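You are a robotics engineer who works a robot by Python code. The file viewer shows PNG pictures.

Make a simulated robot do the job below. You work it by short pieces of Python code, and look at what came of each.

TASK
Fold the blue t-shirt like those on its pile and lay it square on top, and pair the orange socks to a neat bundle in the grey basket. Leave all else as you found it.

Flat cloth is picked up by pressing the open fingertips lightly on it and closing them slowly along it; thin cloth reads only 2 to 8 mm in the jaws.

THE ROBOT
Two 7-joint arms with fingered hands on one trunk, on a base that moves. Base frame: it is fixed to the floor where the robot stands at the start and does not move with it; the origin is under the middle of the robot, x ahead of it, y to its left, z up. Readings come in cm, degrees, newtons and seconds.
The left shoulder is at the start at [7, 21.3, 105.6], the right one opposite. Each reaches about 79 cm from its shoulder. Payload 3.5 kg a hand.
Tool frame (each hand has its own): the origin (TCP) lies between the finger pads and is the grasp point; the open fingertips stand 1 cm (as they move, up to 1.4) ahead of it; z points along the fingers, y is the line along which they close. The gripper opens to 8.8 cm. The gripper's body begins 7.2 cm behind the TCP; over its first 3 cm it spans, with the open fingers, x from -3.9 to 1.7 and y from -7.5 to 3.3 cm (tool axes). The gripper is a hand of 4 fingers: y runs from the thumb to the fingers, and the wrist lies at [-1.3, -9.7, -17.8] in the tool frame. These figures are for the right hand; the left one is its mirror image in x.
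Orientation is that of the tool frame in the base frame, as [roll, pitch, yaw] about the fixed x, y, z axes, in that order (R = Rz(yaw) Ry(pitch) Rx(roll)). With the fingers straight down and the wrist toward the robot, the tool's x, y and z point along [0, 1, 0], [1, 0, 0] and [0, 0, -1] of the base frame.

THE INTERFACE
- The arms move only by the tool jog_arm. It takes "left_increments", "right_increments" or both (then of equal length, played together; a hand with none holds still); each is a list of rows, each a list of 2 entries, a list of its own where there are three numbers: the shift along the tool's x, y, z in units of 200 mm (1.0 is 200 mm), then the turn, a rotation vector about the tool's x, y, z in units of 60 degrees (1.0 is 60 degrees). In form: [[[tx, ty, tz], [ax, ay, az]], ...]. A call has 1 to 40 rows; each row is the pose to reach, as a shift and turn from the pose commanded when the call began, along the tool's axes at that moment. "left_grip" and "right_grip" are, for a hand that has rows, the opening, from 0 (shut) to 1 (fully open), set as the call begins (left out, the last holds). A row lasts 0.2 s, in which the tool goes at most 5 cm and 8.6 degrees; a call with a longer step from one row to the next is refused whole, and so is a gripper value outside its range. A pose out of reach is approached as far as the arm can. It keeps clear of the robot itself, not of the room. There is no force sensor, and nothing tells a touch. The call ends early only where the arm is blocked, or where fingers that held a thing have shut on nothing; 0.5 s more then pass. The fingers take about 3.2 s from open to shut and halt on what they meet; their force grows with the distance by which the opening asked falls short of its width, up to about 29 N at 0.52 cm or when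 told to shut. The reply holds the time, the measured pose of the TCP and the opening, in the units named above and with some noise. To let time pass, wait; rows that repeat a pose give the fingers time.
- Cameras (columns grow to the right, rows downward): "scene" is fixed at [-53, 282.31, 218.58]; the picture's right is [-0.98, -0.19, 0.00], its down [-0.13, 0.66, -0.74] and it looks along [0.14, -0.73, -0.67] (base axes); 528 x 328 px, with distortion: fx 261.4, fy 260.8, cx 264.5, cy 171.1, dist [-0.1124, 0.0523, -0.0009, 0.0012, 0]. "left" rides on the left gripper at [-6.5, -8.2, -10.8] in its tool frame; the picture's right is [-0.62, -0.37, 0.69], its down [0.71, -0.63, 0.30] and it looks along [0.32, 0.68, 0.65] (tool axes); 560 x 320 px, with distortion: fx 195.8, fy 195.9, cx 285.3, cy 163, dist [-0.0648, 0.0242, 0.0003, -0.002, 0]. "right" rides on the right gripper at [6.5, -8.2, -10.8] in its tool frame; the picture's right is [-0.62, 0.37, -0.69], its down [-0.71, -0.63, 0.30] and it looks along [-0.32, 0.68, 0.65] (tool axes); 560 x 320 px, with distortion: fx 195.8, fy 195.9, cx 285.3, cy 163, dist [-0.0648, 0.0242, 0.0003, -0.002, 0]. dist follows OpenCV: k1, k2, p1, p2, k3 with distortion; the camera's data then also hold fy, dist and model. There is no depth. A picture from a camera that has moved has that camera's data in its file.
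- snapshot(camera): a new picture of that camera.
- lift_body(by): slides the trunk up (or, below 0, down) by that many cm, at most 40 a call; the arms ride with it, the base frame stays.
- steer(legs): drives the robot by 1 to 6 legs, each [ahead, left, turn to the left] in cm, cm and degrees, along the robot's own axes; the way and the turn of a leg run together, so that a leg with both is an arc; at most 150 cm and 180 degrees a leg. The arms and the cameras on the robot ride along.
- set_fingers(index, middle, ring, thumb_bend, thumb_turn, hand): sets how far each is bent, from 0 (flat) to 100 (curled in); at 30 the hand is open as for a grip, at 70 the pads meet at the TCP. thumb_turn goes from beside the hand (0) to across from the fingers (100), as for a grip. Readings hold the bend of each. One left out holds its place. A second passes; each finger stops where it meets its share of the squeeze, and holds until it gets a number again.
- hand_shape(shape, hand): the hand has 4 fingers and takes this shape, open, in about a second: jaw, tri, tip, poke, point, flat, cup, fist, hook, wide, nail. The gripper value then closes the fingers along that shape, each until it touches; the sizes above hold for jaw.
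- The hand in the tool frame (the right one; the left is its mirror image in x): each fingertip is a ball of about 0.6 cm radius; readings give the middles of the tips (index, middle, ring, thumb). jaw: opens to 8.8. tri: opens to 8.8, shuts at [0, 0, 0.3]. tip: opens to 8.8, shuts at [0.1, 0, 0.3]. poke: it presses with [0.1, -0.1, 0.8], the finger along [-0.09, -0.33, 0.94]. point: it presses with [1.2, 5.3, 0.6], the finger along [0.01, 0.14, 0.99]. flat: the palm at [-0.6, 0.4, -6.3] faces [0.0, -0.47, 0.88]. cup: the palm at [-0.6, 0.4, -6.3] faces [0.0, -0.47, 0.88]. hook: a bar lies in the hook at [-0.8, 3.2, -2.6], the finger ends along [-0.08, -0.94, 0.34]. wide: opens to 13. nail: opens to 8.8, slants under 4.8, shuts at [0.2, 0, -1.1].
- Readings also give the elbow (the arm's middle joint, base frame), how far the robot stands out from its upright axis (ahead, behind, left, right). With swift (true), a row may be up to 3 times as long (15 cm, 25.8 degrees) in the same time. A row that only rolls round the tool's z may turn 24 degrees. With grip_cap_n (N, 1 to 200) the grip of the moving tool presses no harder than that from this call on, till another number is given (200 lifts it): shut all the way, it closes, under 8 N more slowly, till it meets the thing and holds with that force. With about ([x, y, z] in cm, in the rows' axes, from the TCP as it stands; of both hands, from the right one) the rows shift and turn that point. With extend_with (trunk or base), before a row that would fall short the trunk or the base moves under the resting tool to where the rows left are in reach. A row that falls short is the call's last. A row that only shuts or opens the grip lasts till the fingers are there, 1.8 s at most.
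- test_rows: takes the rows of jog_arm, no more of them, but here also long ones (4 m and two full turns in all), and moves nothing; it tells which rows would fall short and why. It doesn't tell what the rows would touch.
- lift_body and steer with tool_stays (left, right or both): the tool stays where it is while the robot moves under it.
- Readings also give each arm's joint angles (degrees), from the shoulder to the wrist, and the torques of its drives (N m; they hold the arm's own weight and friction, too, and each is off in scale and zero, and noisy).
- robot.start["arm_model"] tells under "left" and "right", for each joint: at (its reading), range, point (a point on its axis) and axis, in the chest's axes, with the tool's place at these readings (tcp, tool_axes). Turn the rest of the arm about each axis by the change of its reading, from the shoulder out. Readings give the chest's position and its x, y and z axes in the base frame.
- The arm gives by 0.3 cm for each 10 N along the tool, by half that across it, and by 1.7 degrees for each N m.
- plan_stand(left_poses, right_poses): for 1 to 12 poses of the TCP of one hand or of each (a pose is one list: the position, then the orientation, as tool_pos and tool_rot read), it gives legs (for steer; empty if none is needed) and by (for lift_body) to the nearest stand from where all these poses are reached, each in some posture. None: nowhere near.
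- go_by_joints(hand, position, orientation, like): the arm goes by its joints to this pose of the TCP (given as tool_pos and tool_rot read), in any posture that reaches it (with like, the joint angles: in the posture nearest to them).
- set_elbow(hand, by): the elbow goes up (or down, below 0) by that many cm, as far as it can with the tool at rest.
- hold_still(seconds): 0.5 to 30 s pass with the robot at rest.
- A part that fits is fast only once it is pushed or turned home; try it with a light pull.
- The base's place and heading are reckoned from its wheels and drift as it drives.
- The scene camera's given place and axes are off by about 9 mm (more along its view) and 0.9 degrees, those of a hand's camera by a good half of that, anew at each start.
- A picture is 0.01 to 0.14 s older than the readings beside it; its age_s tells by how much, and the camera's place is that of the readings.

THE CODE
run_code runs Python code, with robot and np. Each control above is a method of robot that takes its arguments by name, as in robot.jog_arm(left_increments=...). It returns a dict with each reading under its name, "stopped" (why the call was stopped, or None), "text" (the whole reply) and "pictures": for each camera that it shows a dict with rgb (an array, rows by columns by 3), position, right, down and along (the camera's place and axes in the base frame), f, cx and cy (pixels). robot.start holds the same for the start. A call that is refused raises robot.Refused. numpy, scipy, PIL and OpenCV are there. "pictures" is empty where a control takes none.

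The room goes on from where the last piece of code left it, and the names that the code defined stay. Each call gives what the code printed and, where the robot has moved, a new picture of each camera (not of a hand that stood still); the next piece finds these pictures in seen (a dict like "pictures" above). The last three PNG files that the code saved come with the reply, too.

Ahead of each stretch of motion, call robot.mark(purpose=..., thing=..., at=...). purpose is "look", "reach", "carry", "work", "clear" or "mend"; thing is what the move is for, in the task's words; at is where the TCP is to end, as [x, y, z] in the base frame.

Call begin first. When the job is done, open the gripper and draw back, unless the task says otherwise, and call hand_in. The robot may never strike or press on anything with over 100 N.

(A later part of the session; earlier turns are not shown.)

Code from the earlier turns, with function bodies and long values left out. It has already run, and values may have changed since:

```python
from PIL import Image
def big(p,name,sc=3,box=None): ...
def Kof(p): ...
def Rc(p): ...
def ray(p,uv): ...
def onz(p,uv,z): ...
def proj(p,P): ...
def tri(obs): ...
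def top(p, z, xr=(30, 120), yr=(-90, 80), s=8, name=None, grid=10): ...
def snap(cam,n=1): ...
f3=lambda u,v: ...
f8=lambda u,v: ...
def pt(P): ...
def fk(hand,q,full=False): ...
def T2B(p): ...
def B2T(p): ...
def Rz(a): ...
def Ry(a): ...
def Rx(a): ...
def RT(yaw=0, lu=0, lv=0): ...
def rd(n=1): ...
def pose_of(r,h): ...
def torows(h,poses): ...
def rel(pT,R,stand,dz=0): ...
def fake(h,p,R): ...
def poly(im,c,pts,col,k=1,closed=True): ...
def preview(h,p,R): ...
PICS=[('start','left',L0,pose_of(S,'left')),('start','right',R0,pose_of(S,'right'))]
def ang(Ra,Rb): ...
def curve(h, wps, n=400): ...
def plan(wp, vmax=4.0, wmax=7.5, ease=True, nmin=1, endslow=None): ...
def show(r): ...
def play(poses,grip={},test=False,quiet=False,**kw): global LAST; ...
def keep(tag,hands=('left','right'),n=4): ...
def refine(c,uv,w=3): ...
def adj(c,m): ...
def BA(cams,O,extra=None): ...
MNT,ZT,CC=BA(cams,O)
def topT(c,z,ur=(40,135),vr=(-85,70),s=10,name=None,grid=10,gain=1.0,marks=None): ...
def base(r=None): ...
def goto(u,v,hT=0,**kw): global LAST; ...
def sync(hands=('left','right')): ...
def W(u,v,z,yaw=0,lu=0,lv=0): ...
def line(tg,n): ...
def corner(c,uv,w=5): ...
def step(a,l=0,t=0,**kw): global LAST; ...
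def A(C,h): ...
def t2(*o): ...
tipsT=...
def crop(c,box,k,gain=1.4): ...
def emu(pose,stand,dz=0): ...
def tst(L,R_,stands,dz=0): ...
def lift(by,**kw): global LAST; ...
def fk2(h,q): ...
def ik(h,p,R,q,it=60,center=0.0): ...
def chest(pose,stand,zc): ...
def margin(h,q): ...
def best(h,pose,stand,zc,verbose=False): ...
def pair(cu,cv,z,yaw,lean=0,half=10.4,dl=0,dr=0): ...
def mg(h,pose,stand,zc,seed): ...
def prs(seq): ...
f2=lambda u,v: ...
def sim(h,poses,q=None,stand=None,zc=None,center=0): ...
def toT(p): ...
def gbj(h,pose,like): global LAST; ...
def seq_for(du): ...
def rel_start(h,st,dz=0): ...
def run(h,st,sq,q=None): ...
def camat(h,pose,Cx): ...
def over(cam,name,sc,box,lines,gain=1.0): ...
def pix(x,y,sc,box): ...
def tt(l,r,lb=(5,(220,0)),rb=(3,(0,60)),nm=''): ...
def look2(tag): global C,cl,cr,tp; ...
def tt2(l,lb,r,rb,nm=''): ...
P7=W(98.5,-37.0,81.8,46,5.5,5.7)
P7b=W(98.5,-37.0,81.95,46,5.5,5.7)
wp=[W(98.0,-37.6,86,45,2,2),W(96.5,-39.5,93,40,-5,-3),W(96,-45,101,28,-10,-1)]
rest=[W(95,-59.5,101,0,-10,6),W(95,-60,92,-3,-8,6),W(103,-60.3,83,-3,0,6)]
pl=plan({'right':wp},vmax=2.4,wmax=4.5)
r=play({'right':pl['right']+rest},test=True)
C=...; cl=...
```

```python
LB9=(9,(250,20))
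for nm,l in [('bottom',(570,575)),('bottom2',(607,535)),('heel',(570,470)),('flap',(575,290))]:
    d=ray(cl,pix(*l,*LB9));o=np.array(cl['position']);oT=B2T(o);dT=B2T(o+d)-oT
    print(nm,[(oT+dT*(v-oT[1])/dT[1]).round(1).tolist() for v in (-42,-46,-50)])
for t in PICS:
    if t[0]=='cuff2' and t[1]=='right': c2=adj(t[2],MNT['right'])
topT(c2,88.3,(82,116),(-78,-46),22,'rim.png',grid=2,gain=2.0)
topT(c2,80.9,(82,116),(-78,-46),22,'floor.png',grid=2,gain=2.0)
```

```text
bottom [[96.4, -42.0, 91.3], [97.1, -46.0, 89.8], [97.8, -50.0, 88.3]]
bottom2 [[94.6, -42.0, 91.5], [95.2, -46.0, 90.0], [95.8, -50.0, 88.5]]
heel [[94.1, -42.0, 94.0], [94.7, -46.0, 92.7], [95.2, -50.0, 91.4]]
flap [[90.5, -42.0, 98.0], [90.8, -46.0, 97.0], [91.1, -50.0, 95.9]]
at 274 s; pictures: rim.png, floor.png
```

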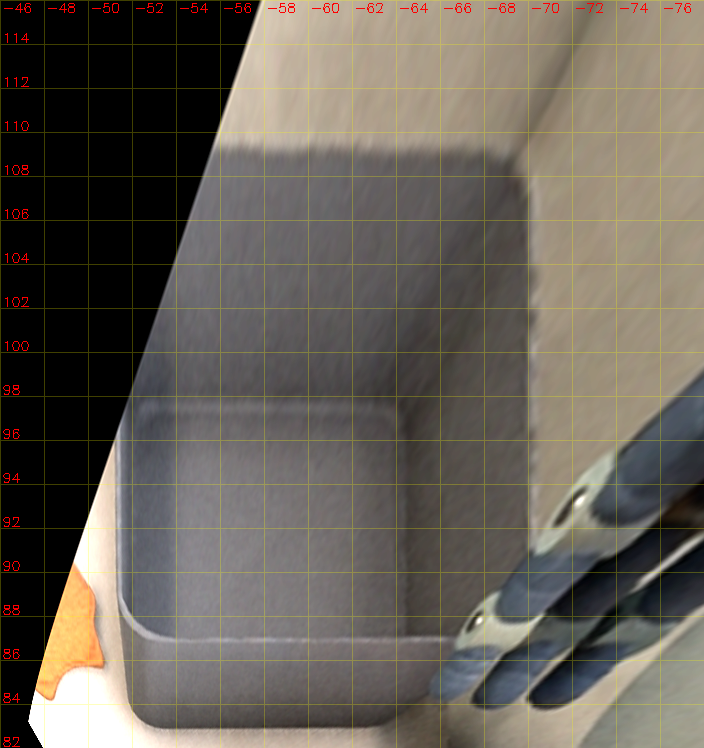

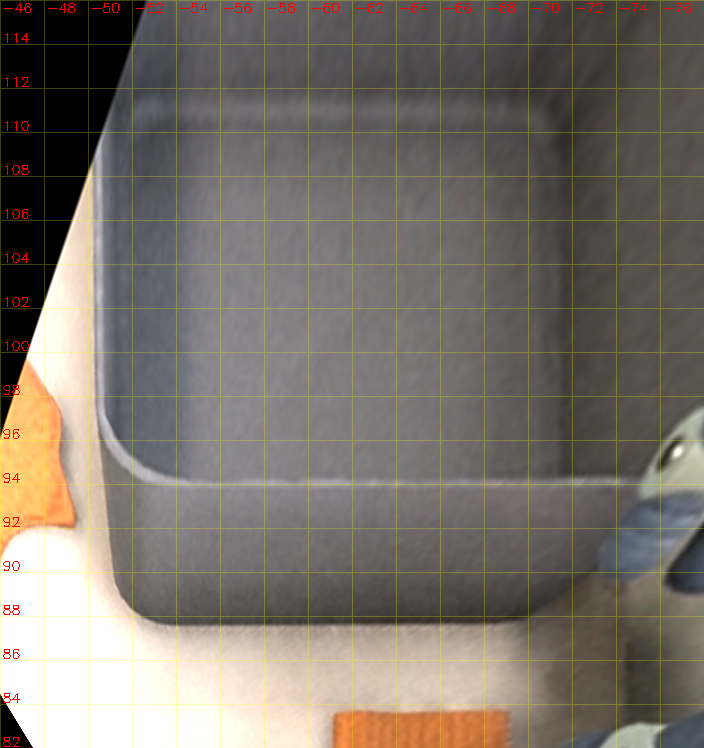

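```python
wp=[W(95.3,-54,101,12,-8,2),W(95,-60,98,0,-5,5),W(96,-60.2,93,-3,-2,6),W(99.5,-60.2,88.5,-3,2,6),W(102.3,-60.2,84.6,-3,5,5)]
pl=plan({'right':wp},vmax=2.2,wmax=4.5)
r=play({'right':pl['right']+[W(102.8,-60.2,83,-3,6,4)]},test=True)
o=sim('right',pl['right'],center=3);print(np.array([x[2] for x in o]).round(0).T)
print(np.array([B2T(p+R@np.array([-1.3,-9.7,-17.8])) for p,R in pl['right']]).round(0).T)
```

```text
18 rows: every row is in reach
[[ 58.  58.  58.  58.  58.  58.  58.  58.  58.  58.  59.  61.  63.  65.  67.  69.  70.]
 [-54. -54. -54. -54. -54. -54. -54. -54. -54. -54. -54. -53. -52. -51. -50. -49. -48.]
 [115. 115. 115. 115. 115. 115. 115. 115. 114. 114. 114. 114. 114. 114. 113. 112. 112.]]
[[ 85.  85.  84.  84.  84.  84.  84.  84.  84.  85.  86.  87.  89.  91.  92.  94.  94.]
 [-51. -52. -54. -55. -56. -58. -59. -60. -60. -59. -59. -59. -59. -59. -59. -59. -59.]
 [117. 117. 117. 117. 117. 117. 117. 116. 114. 112. 110. 109. 108. 106. 105. 104. 103.]]
at 274 s; pictures: scene
```

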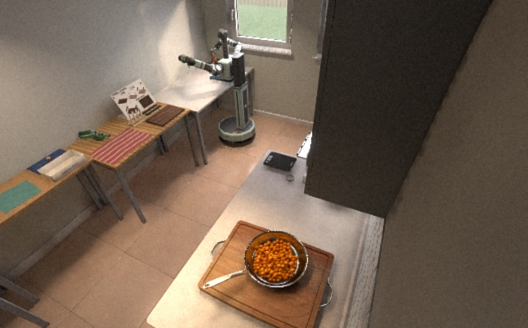

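```python
play(pl);C=keep('inbasket');cl=A(C,'left');cr=A(C,'right')
big(np.clip(C['left']['rgb']*1.6,0,255).astype(np.uint8),'l1.png',9,(250,10,370,130))
big(np.clip(C['right']['rgb']*1.3,0,255).astype(np.uint8),'r.png',2)
```

```text
t 277.4 stopped None
left T [ 94.5   8.9 105. ] err [ 0.  -0.  -0.1] 0.1 w 1.47 bend [64.0, 64.0, 64.0, 64.0, 100.0] elbT [ 67.  37. 123.] 
   q [138.8, 47.9, 47.9, 96.3, 20.1, -48.1, -81.1] tq [11.47, -4.9, 5.71, -3.06, -0.98, 0.1, 0.03]
right T [102.3 -60.4  84.7] err [ 0.  -0.2  0.1] 0.2 w 0.0 bend [72.0, 71.0, 71.0, 60.0, 100.0] elbT [ 69. -49. 113.] 
   q [109.6, 54.7, 45.8, 50.2, 40.2, -19.0, -80.7] tq [11.76, -4.12, 3.26, -2.62, -0.78, 0.11, 0.0]
base [41.45, -15.76, -15.2] [44.1 -4.9] chest [42.04, -15.74, 108.1]
at 280 s; pictures: scene, right, l1.png, r.png
```

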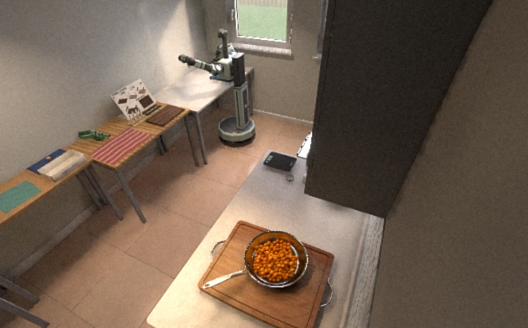

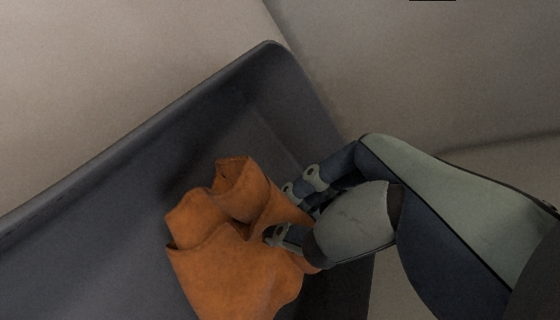

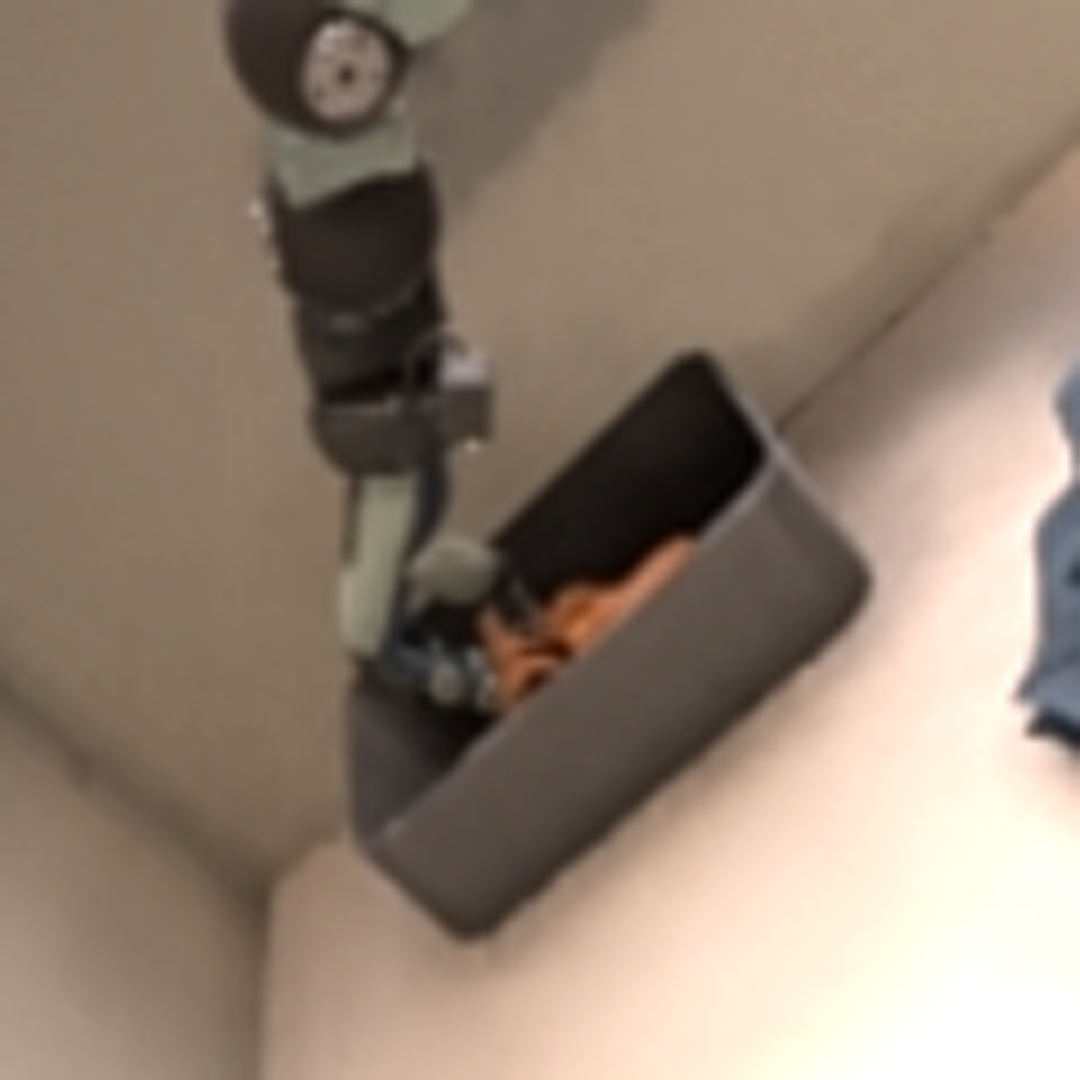

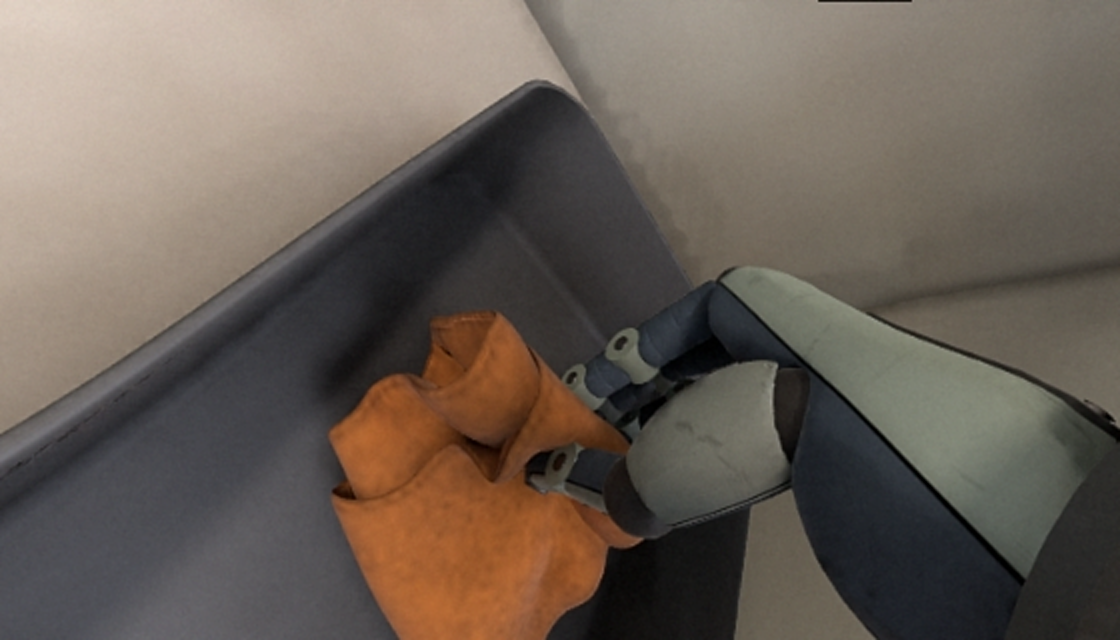

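```python
pl=line({'right':W(104.0,-60.2,83.2,-3,1,4)},[0.25,0.6,0.85,1])
r=play(pl,test=True)
if 'every row' in r['text']:
    play(pl)
    C=keep('inbasket2',('right',));big(np.clip(C['right']['rgb']*1.3,0,255).astype(np.uint8),'r0.png',3,(100,100,400,320))
    robot.mark(purpose='clear',thing='orange socks',at=[float(x) for x in T2B([96,-55,100])])
    play(line({'right':W(103.6,-60.2,83.9,-3,0,4)},[0.1,0.3,0.5,0.7,0.9,1]),grip={'right':0.55})
    C=keep('released');cl=A(C,'left');cr=A(C,'right')
    big(np.clip(C['left']['rgb']*1.6,0,255).astype(np.uint8),'l1.png',9,(250,10,370,130))
    big(np.clip(C['right']['rgb']*1.3,0,255).astype(np.uint8),'r.png',3,(100,100,400,320))
```

```text
4 rows: every row is in reach
t 285.0 stopped None
left T [ 94.5   9.  105. ] err [ 0.1  0.1 -0.1] 0.1 w 1.47 bend [64.0, 64.0, 64.0, 64.0, 100.0] elbT [ 67.  37. 123.] 
   q [138.7, 47.8, 47.9, 96.2, 20.0, -48.1, -81.2] tq [11.59, -5.38, 5.88, -2.8, -0.98, 0.12, 0.07]
right T [104.  -60.4  83.4] err [ 0.  -0.2  0.2] 0.3 w 0.0 bend [72.0, 71.0, 71.0, 60.0, 100.0] elbT [ 70. -49. 111.] 
   q [104.8, 54.2, 47.9, 47.4, 33.8, -19.6, -78.9] tq [11.69, -3.13, 2.95, -1.2, -0.75, 0.19, 0.04]
base [41.45, -15.76, -15.2] [44.1 -4.9] chest [42.0, -15.65, 108.09]
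t 288.1 stopped None
left T [ 94.5   8.9 105. ] err [ 0.1 -0.  -0.1] 0.1 w 1.47 bend [64.0, 64.0, 64.0, 64.0, 100.0] elbT [ 67.  37. 123.] 
   q [138.8, 47.8, 47.9, 96.2, 20.1, -48.1, -81.1] tq [11.24, -5.32, 5.68, -2.86, -0.99, 0.13, 0.06]
right T [103.6 -60.4  83.9] err [ 0.  -0.2  0. ] 0.3 w 4.89 bend [48.0, 48.0, 48.0, 47.0, 100.0] elbT [ 69. -50. 111.] 
   q [107.0, 56.7, 48.0, 51.4, 33.9, -17.3, -79.3] tq [12.23, -3.81, 3.43, -2.5, -1.0, 0.09, -0.04]
base [41.45, -15.76, -15.2] [44.1 -4.9] chest [42.05, -15.74, 108.11]
at 288 s; pictures: scene, right, r0.png, l1.png, r.png
```

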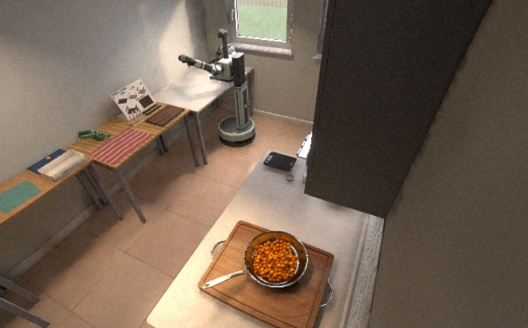

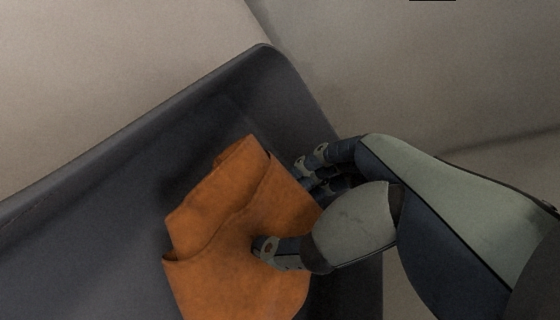

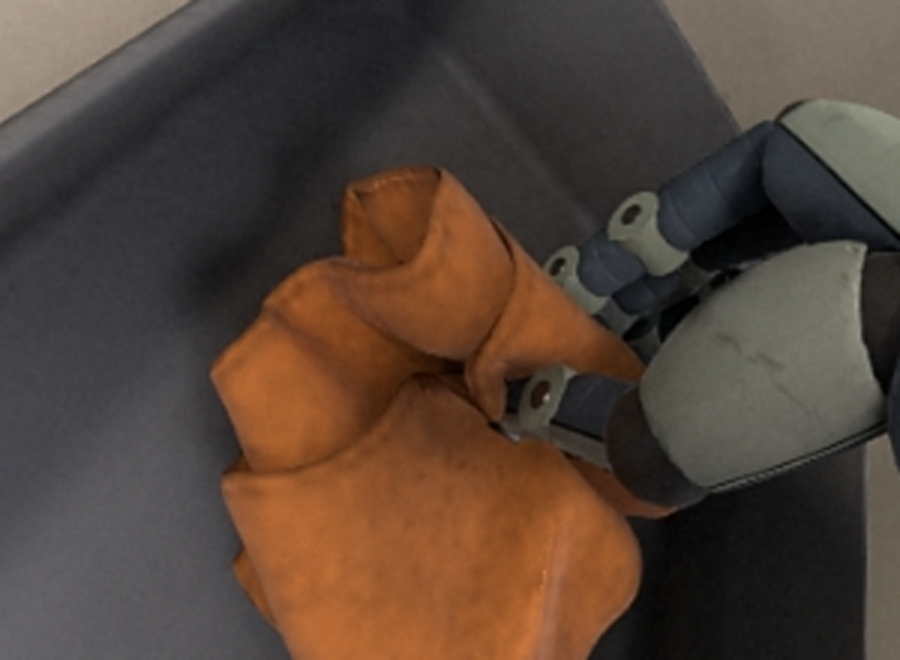

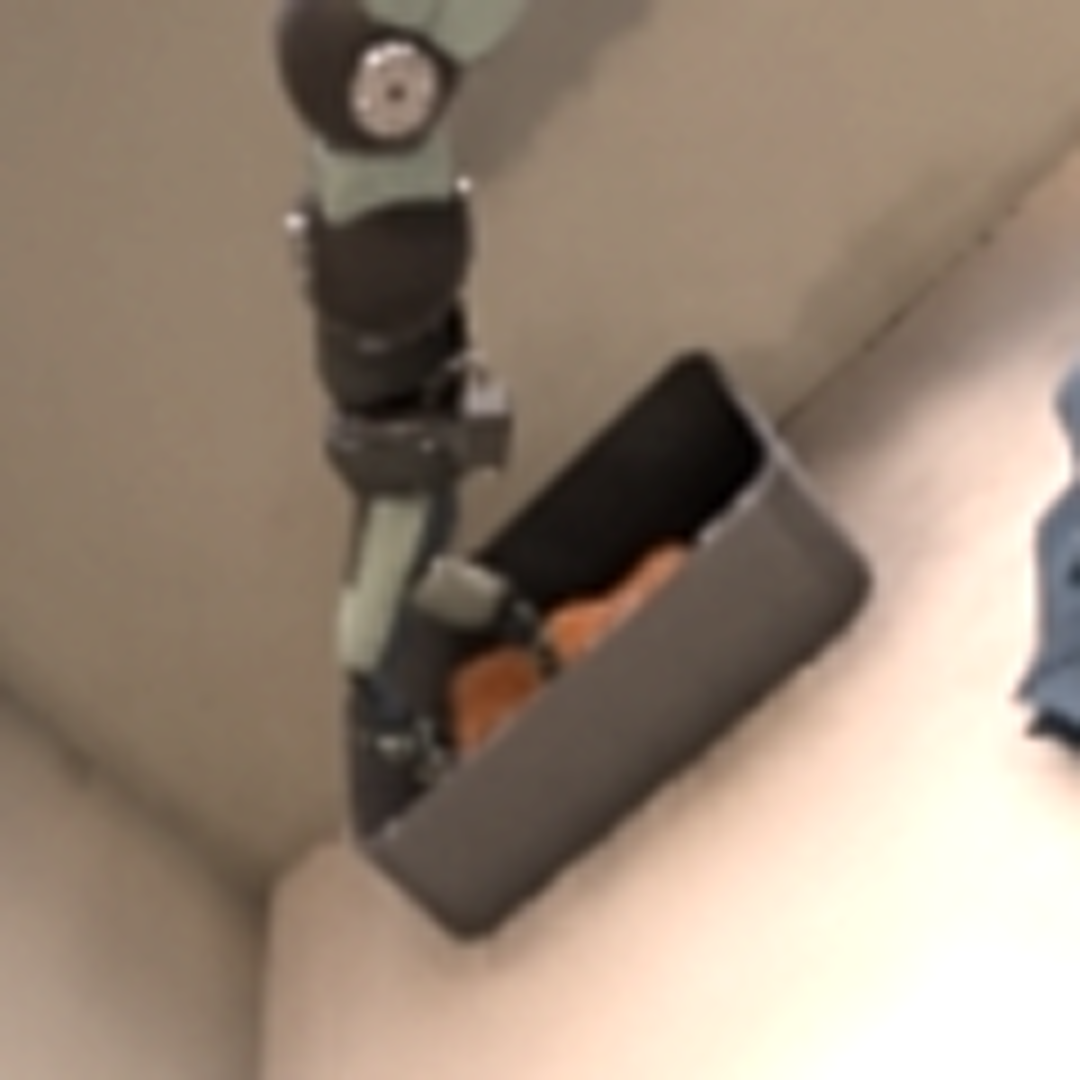

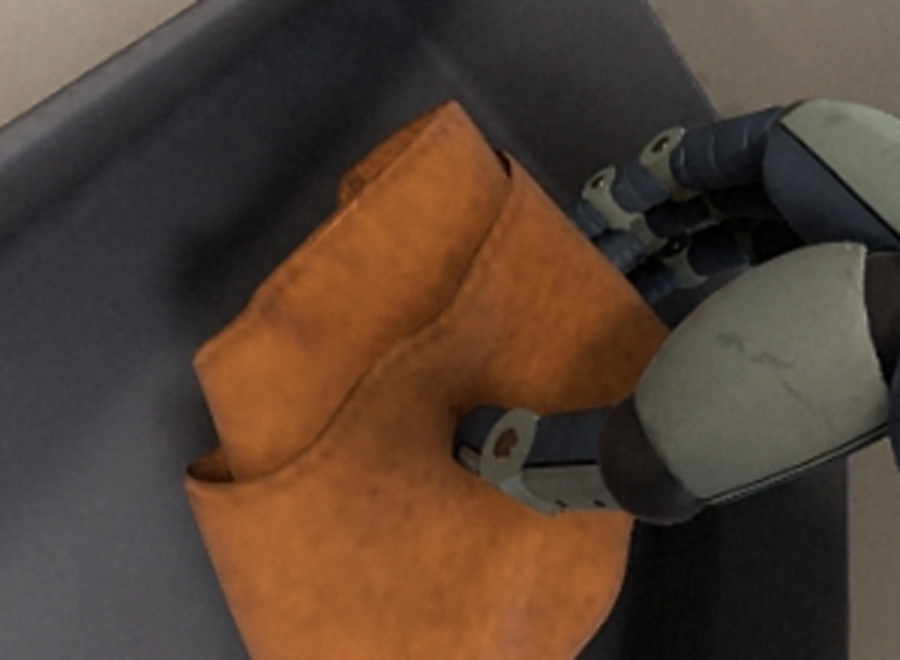

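```python
wp=[W(104.2,-60.1,86.5,-3,-1,4),W(103.2,-59.3,92,-3,-3,4),W(97,-55,100,-8,-3,3)]
pl=plan({'right':wp},vmax=2.6)
r=play(pl,test=True)
if 'every row' in r['text']:
    play(pl);C=keep('out');cl=A(C,'left');cr=A(C,'right')
    big(np.clip(C['right']['rgb']*1.4,0,255).astype(np.uint8),'r.png',4,(130,120,400,320))
    topT(cr,84,(84,116),(-76,-46),28,'rt.png',grid=2,gain=1.5)
    big(np.clip(C['left']['rgb']*1.3,0,255).astype(np.uint8),'l1.png',4,(260,0,560,170))
```

```text
10 rows: every row is in reach
t 290.5 stopped None
left T [ 94.5   8.9 105. ] err [ 0.1 -0.  -0.1] 0.1 w 1.47 bend [64.0, 64.0, 64.0, 64.0, 100.0] elbT [ 67.  37. 123.] 
   q [138.7, 47.7, 47.9, 96.1, 20.0, -48.2, -81.2] tq [11.32, -5.25, 5.87, -2.66, -0.98, 0.14, 0.06]
right T [ 97.1 -55.2 100. ] err [ 0.1 -0.2  0. ] 0.4 w 4.86 bend [48.0, 48.0, 48.0, 48.0, 100.0] elbT [ 60. -53. 117.] 
   q [141.7, 69.4, 52.3, 81.6, 65.4, -0.9, -73.7] tq [9.02, -9.36, 5.37, -1.07, -0.97, 0.12, -0.08]
base [41.45, -15.76, -15.2] [44.1 -4.9] chest [42.01, -15.73, 108.1]
at 291 s; pictures: scene, right, r.png, rt.png, l1.png
```

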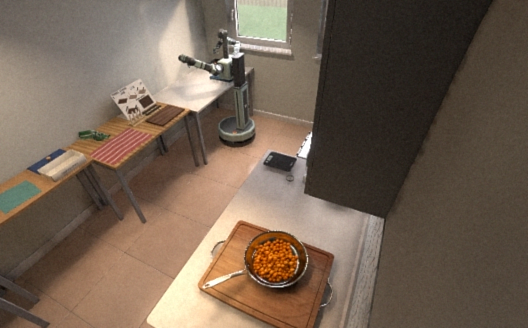

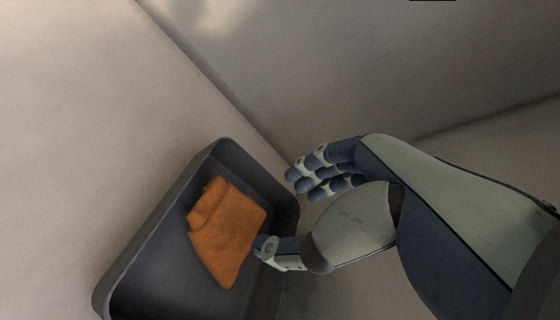

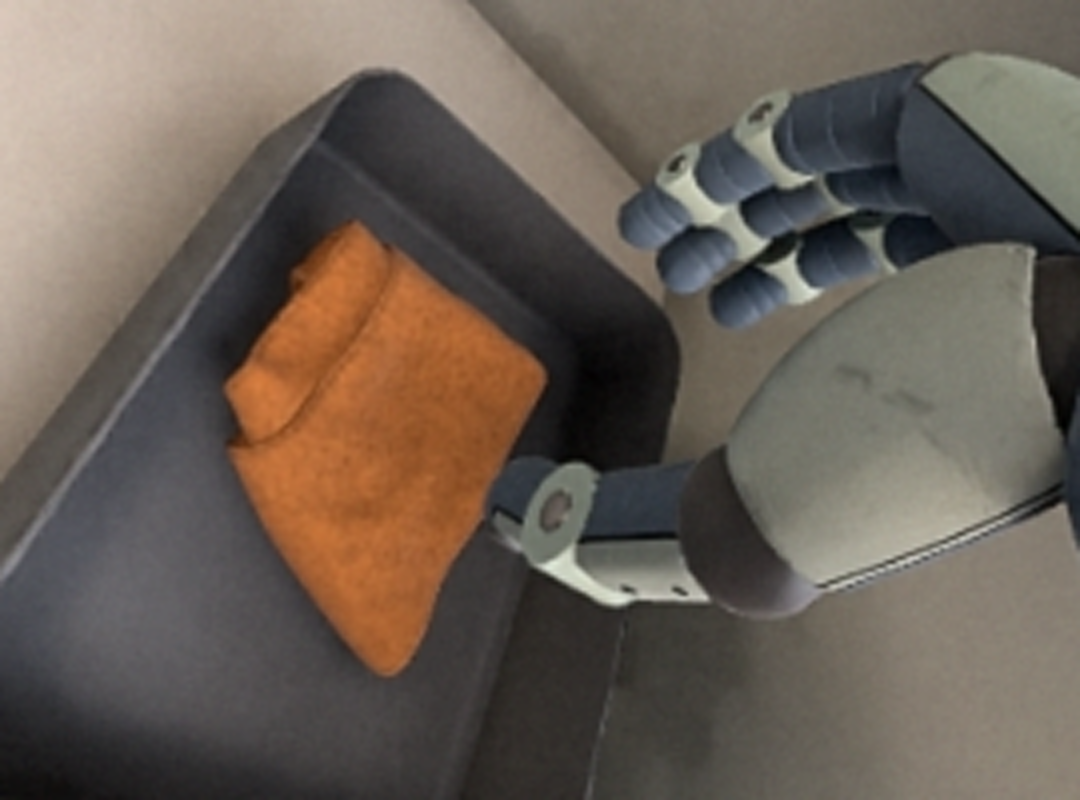

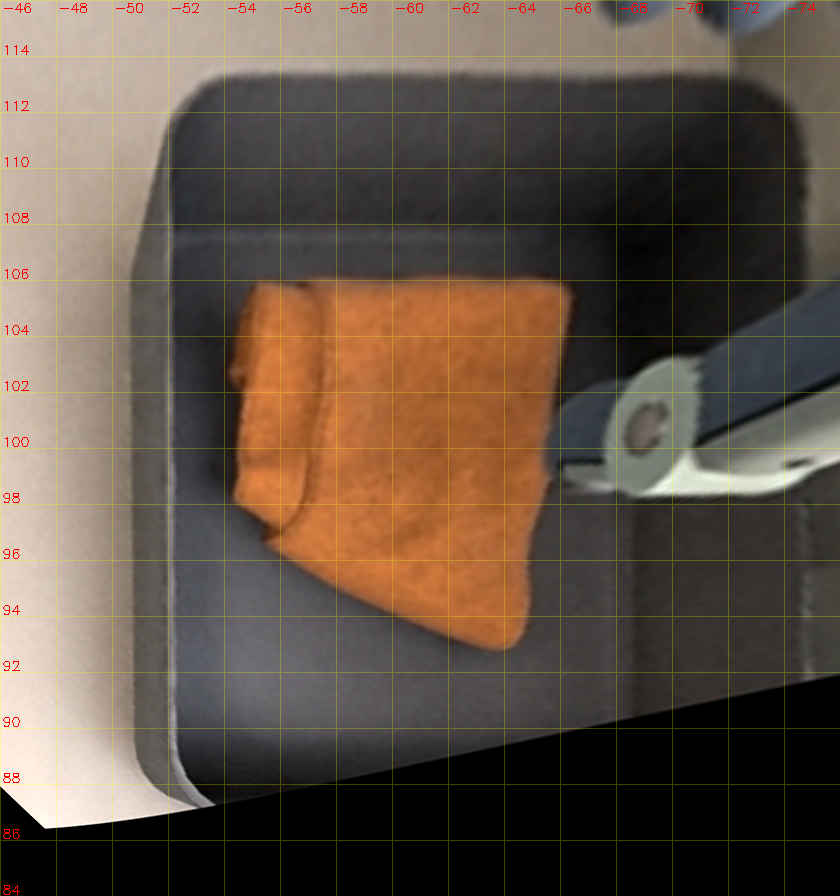

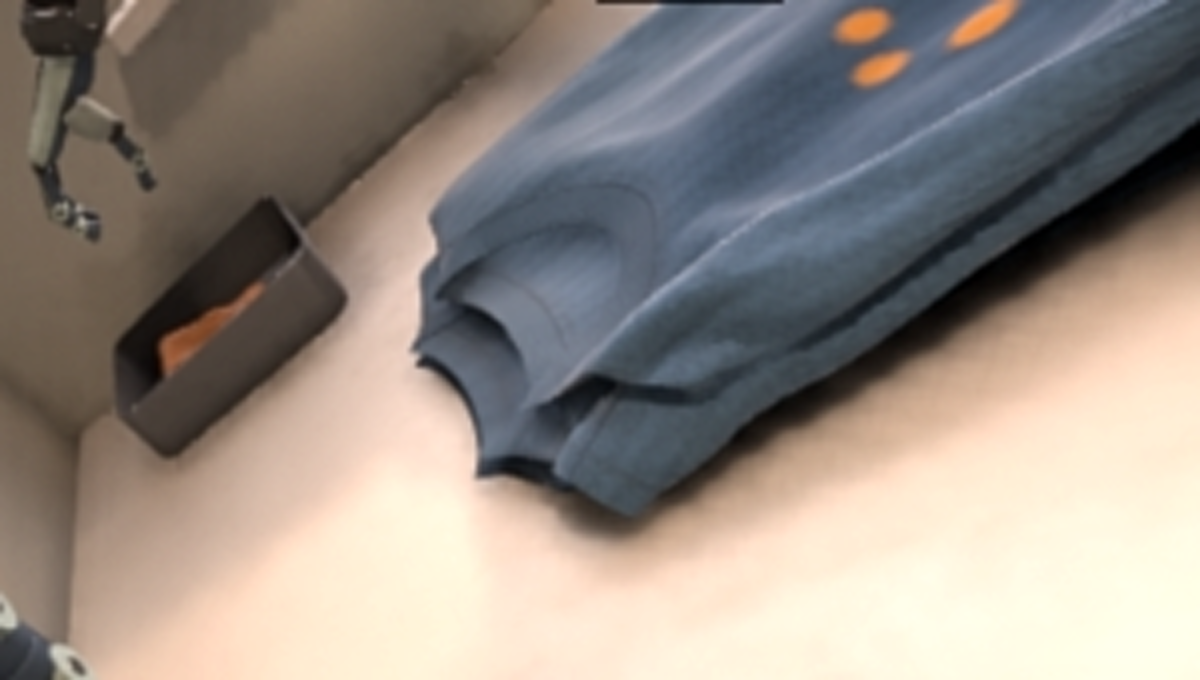

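```python
pl=plan({'right':[W(90,-36,108,-12,-6,0)],'left':[W(90,2,106,-50,-4,8)]},vmax=3)
r=play(pl,test=True)
if 'every row' in r['text']:
    robot.mark(purpose='clear',thing='orange socks',at=[float(x) for x in T2B([58,-36,108])])
    play(pl,grip={'right':1.0,'left':1.0})
    C1=keep('back1')
    r=step(-32);C=keep('back2');cl=A(C,'left');cr=A(C,'right')
    big(C['right'],'r.png',2);big(C['left'],'l.png',2)
    a=topT(cr,86,(44,92),(-52,-2),14,None,grid=5,gain=1.3);b=topT(cl,85,(44,92),(-52,-2),14,None,grid=5,gain=1.3)
    Image.fromarray(np.hstack([a,b])).save('tops.png')
```

```text
10 rows: every row is in reach
t 293.2 stopped None
left T [ 90.1   2.  105.9] err [ 0.1  0.  -0.1] 0.3 w 8.19 bend [31.0, 30.0, 30.0, 34.0, 97.0] elbT [ 65.  34. 128.] 
   q [149.2, 41.8, 54.1, 118.2, 31.6, -17.3, -48.1] tq [9.52, -3.17, 4.95, -3.74, -0.88, 0.33, 0.02]
right T [ 90.1 -36.  107.9] err [ 0.1 -0.  -0.1] 0.2 w 8.61 bend [31.0, 30.0, 30.0, 30.0, 97.0] elbT [ 58. -50. 124.] 
   q [160.5, 57.7, 54.7, 118.8, 79.2, -3.7, -23.8] tq [7.73, -6.37, 4.42, -2.78, -0.61, 0.61, 0.0]
base [41.45, -15.76, -15.2] [44.1 -4.9] chest [41.97, -15.71, 108.08]
t 298.6 stopped None
left T [ 57.4   2.3 105.9] err [0. 0. 0.] 0.0 w 8.19 bend [31.0, 30.0, 30.0, 34.0, 97.0] elbT [ 33.  35. 128.] 
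   q [149.2, 41.9, 54.2, 118.3, 31.6, -17.2, -48.0] tq [8.89, -3.84, 4.74, -3.99, -0.92, 0.41, 0.01]
right T [ 57.4 -35.8 108. ] err [0. 0. 0.] 0.0 w 8.61 bend [31.0, 30.0, 30.0, 30.0, 97.0] elbT [ 26. -50. 124.] 
   q [160.6, 57.9, 54.8, 118.9, 79.2, -3.7, -23.9] tq [6.59, -7.28, 3.87, -3.18, -0.65, 0.62, -0.08]
base [10.31, -7.15, -15.1] [11.8 -4.3] chest [10.47, -7.23, 108.1]
at 301 s; pictures: scene, right, left, r.png, l.png, tops.png
```

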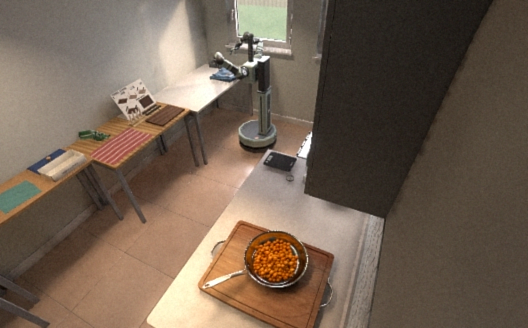

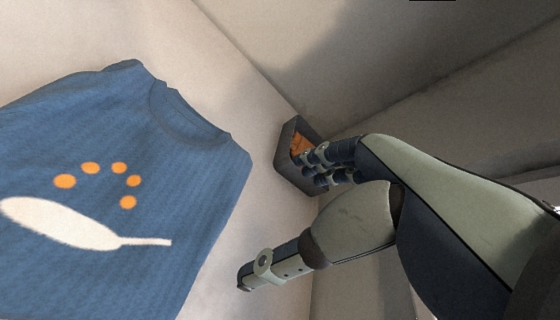

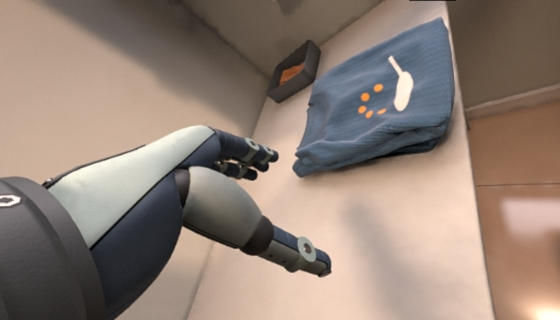

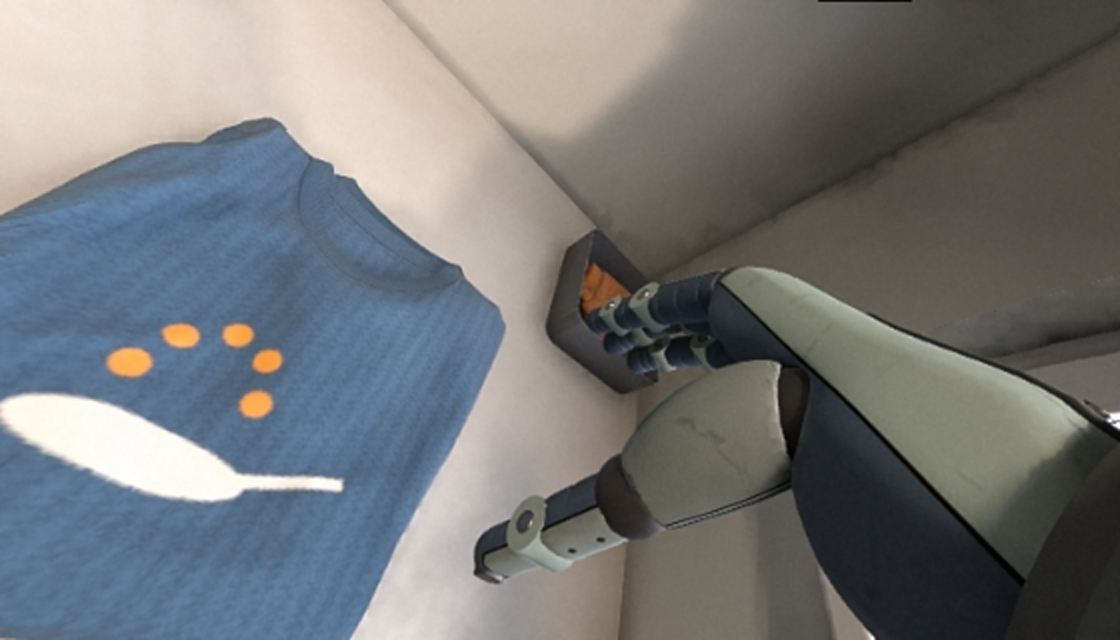

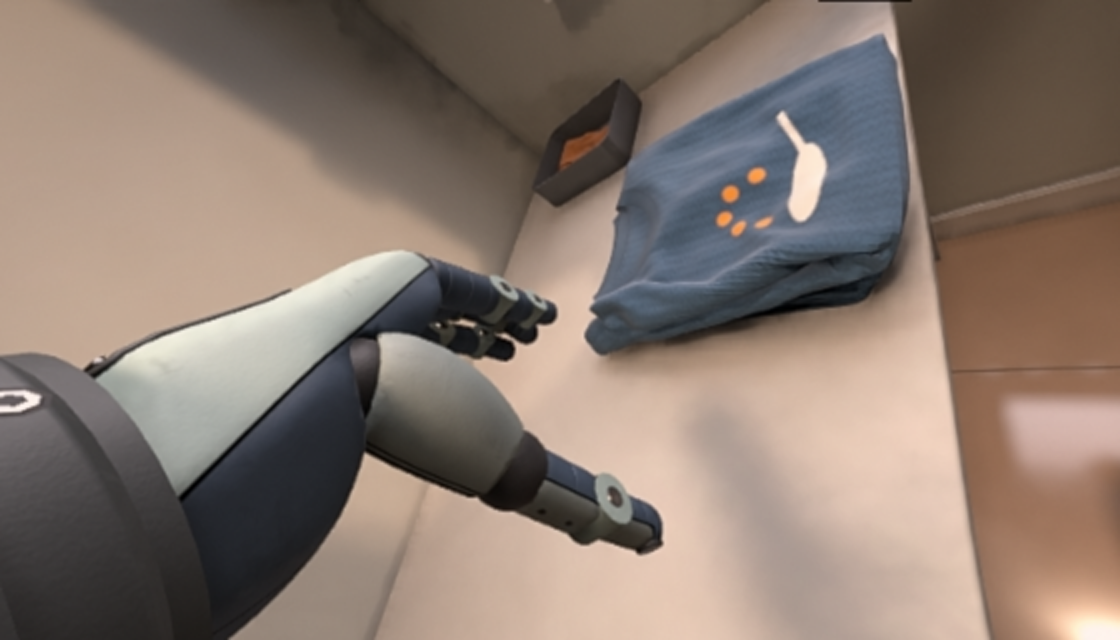

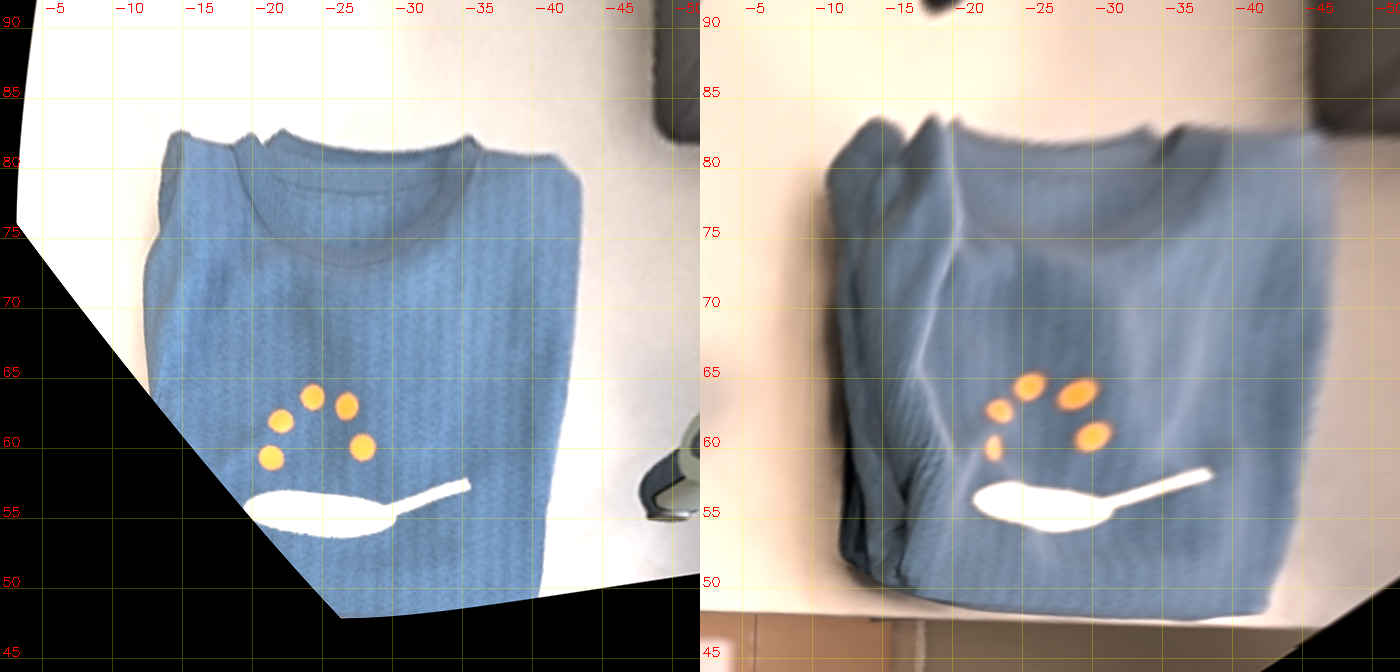

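Request:
hand_in()

```text
Handed in.
```

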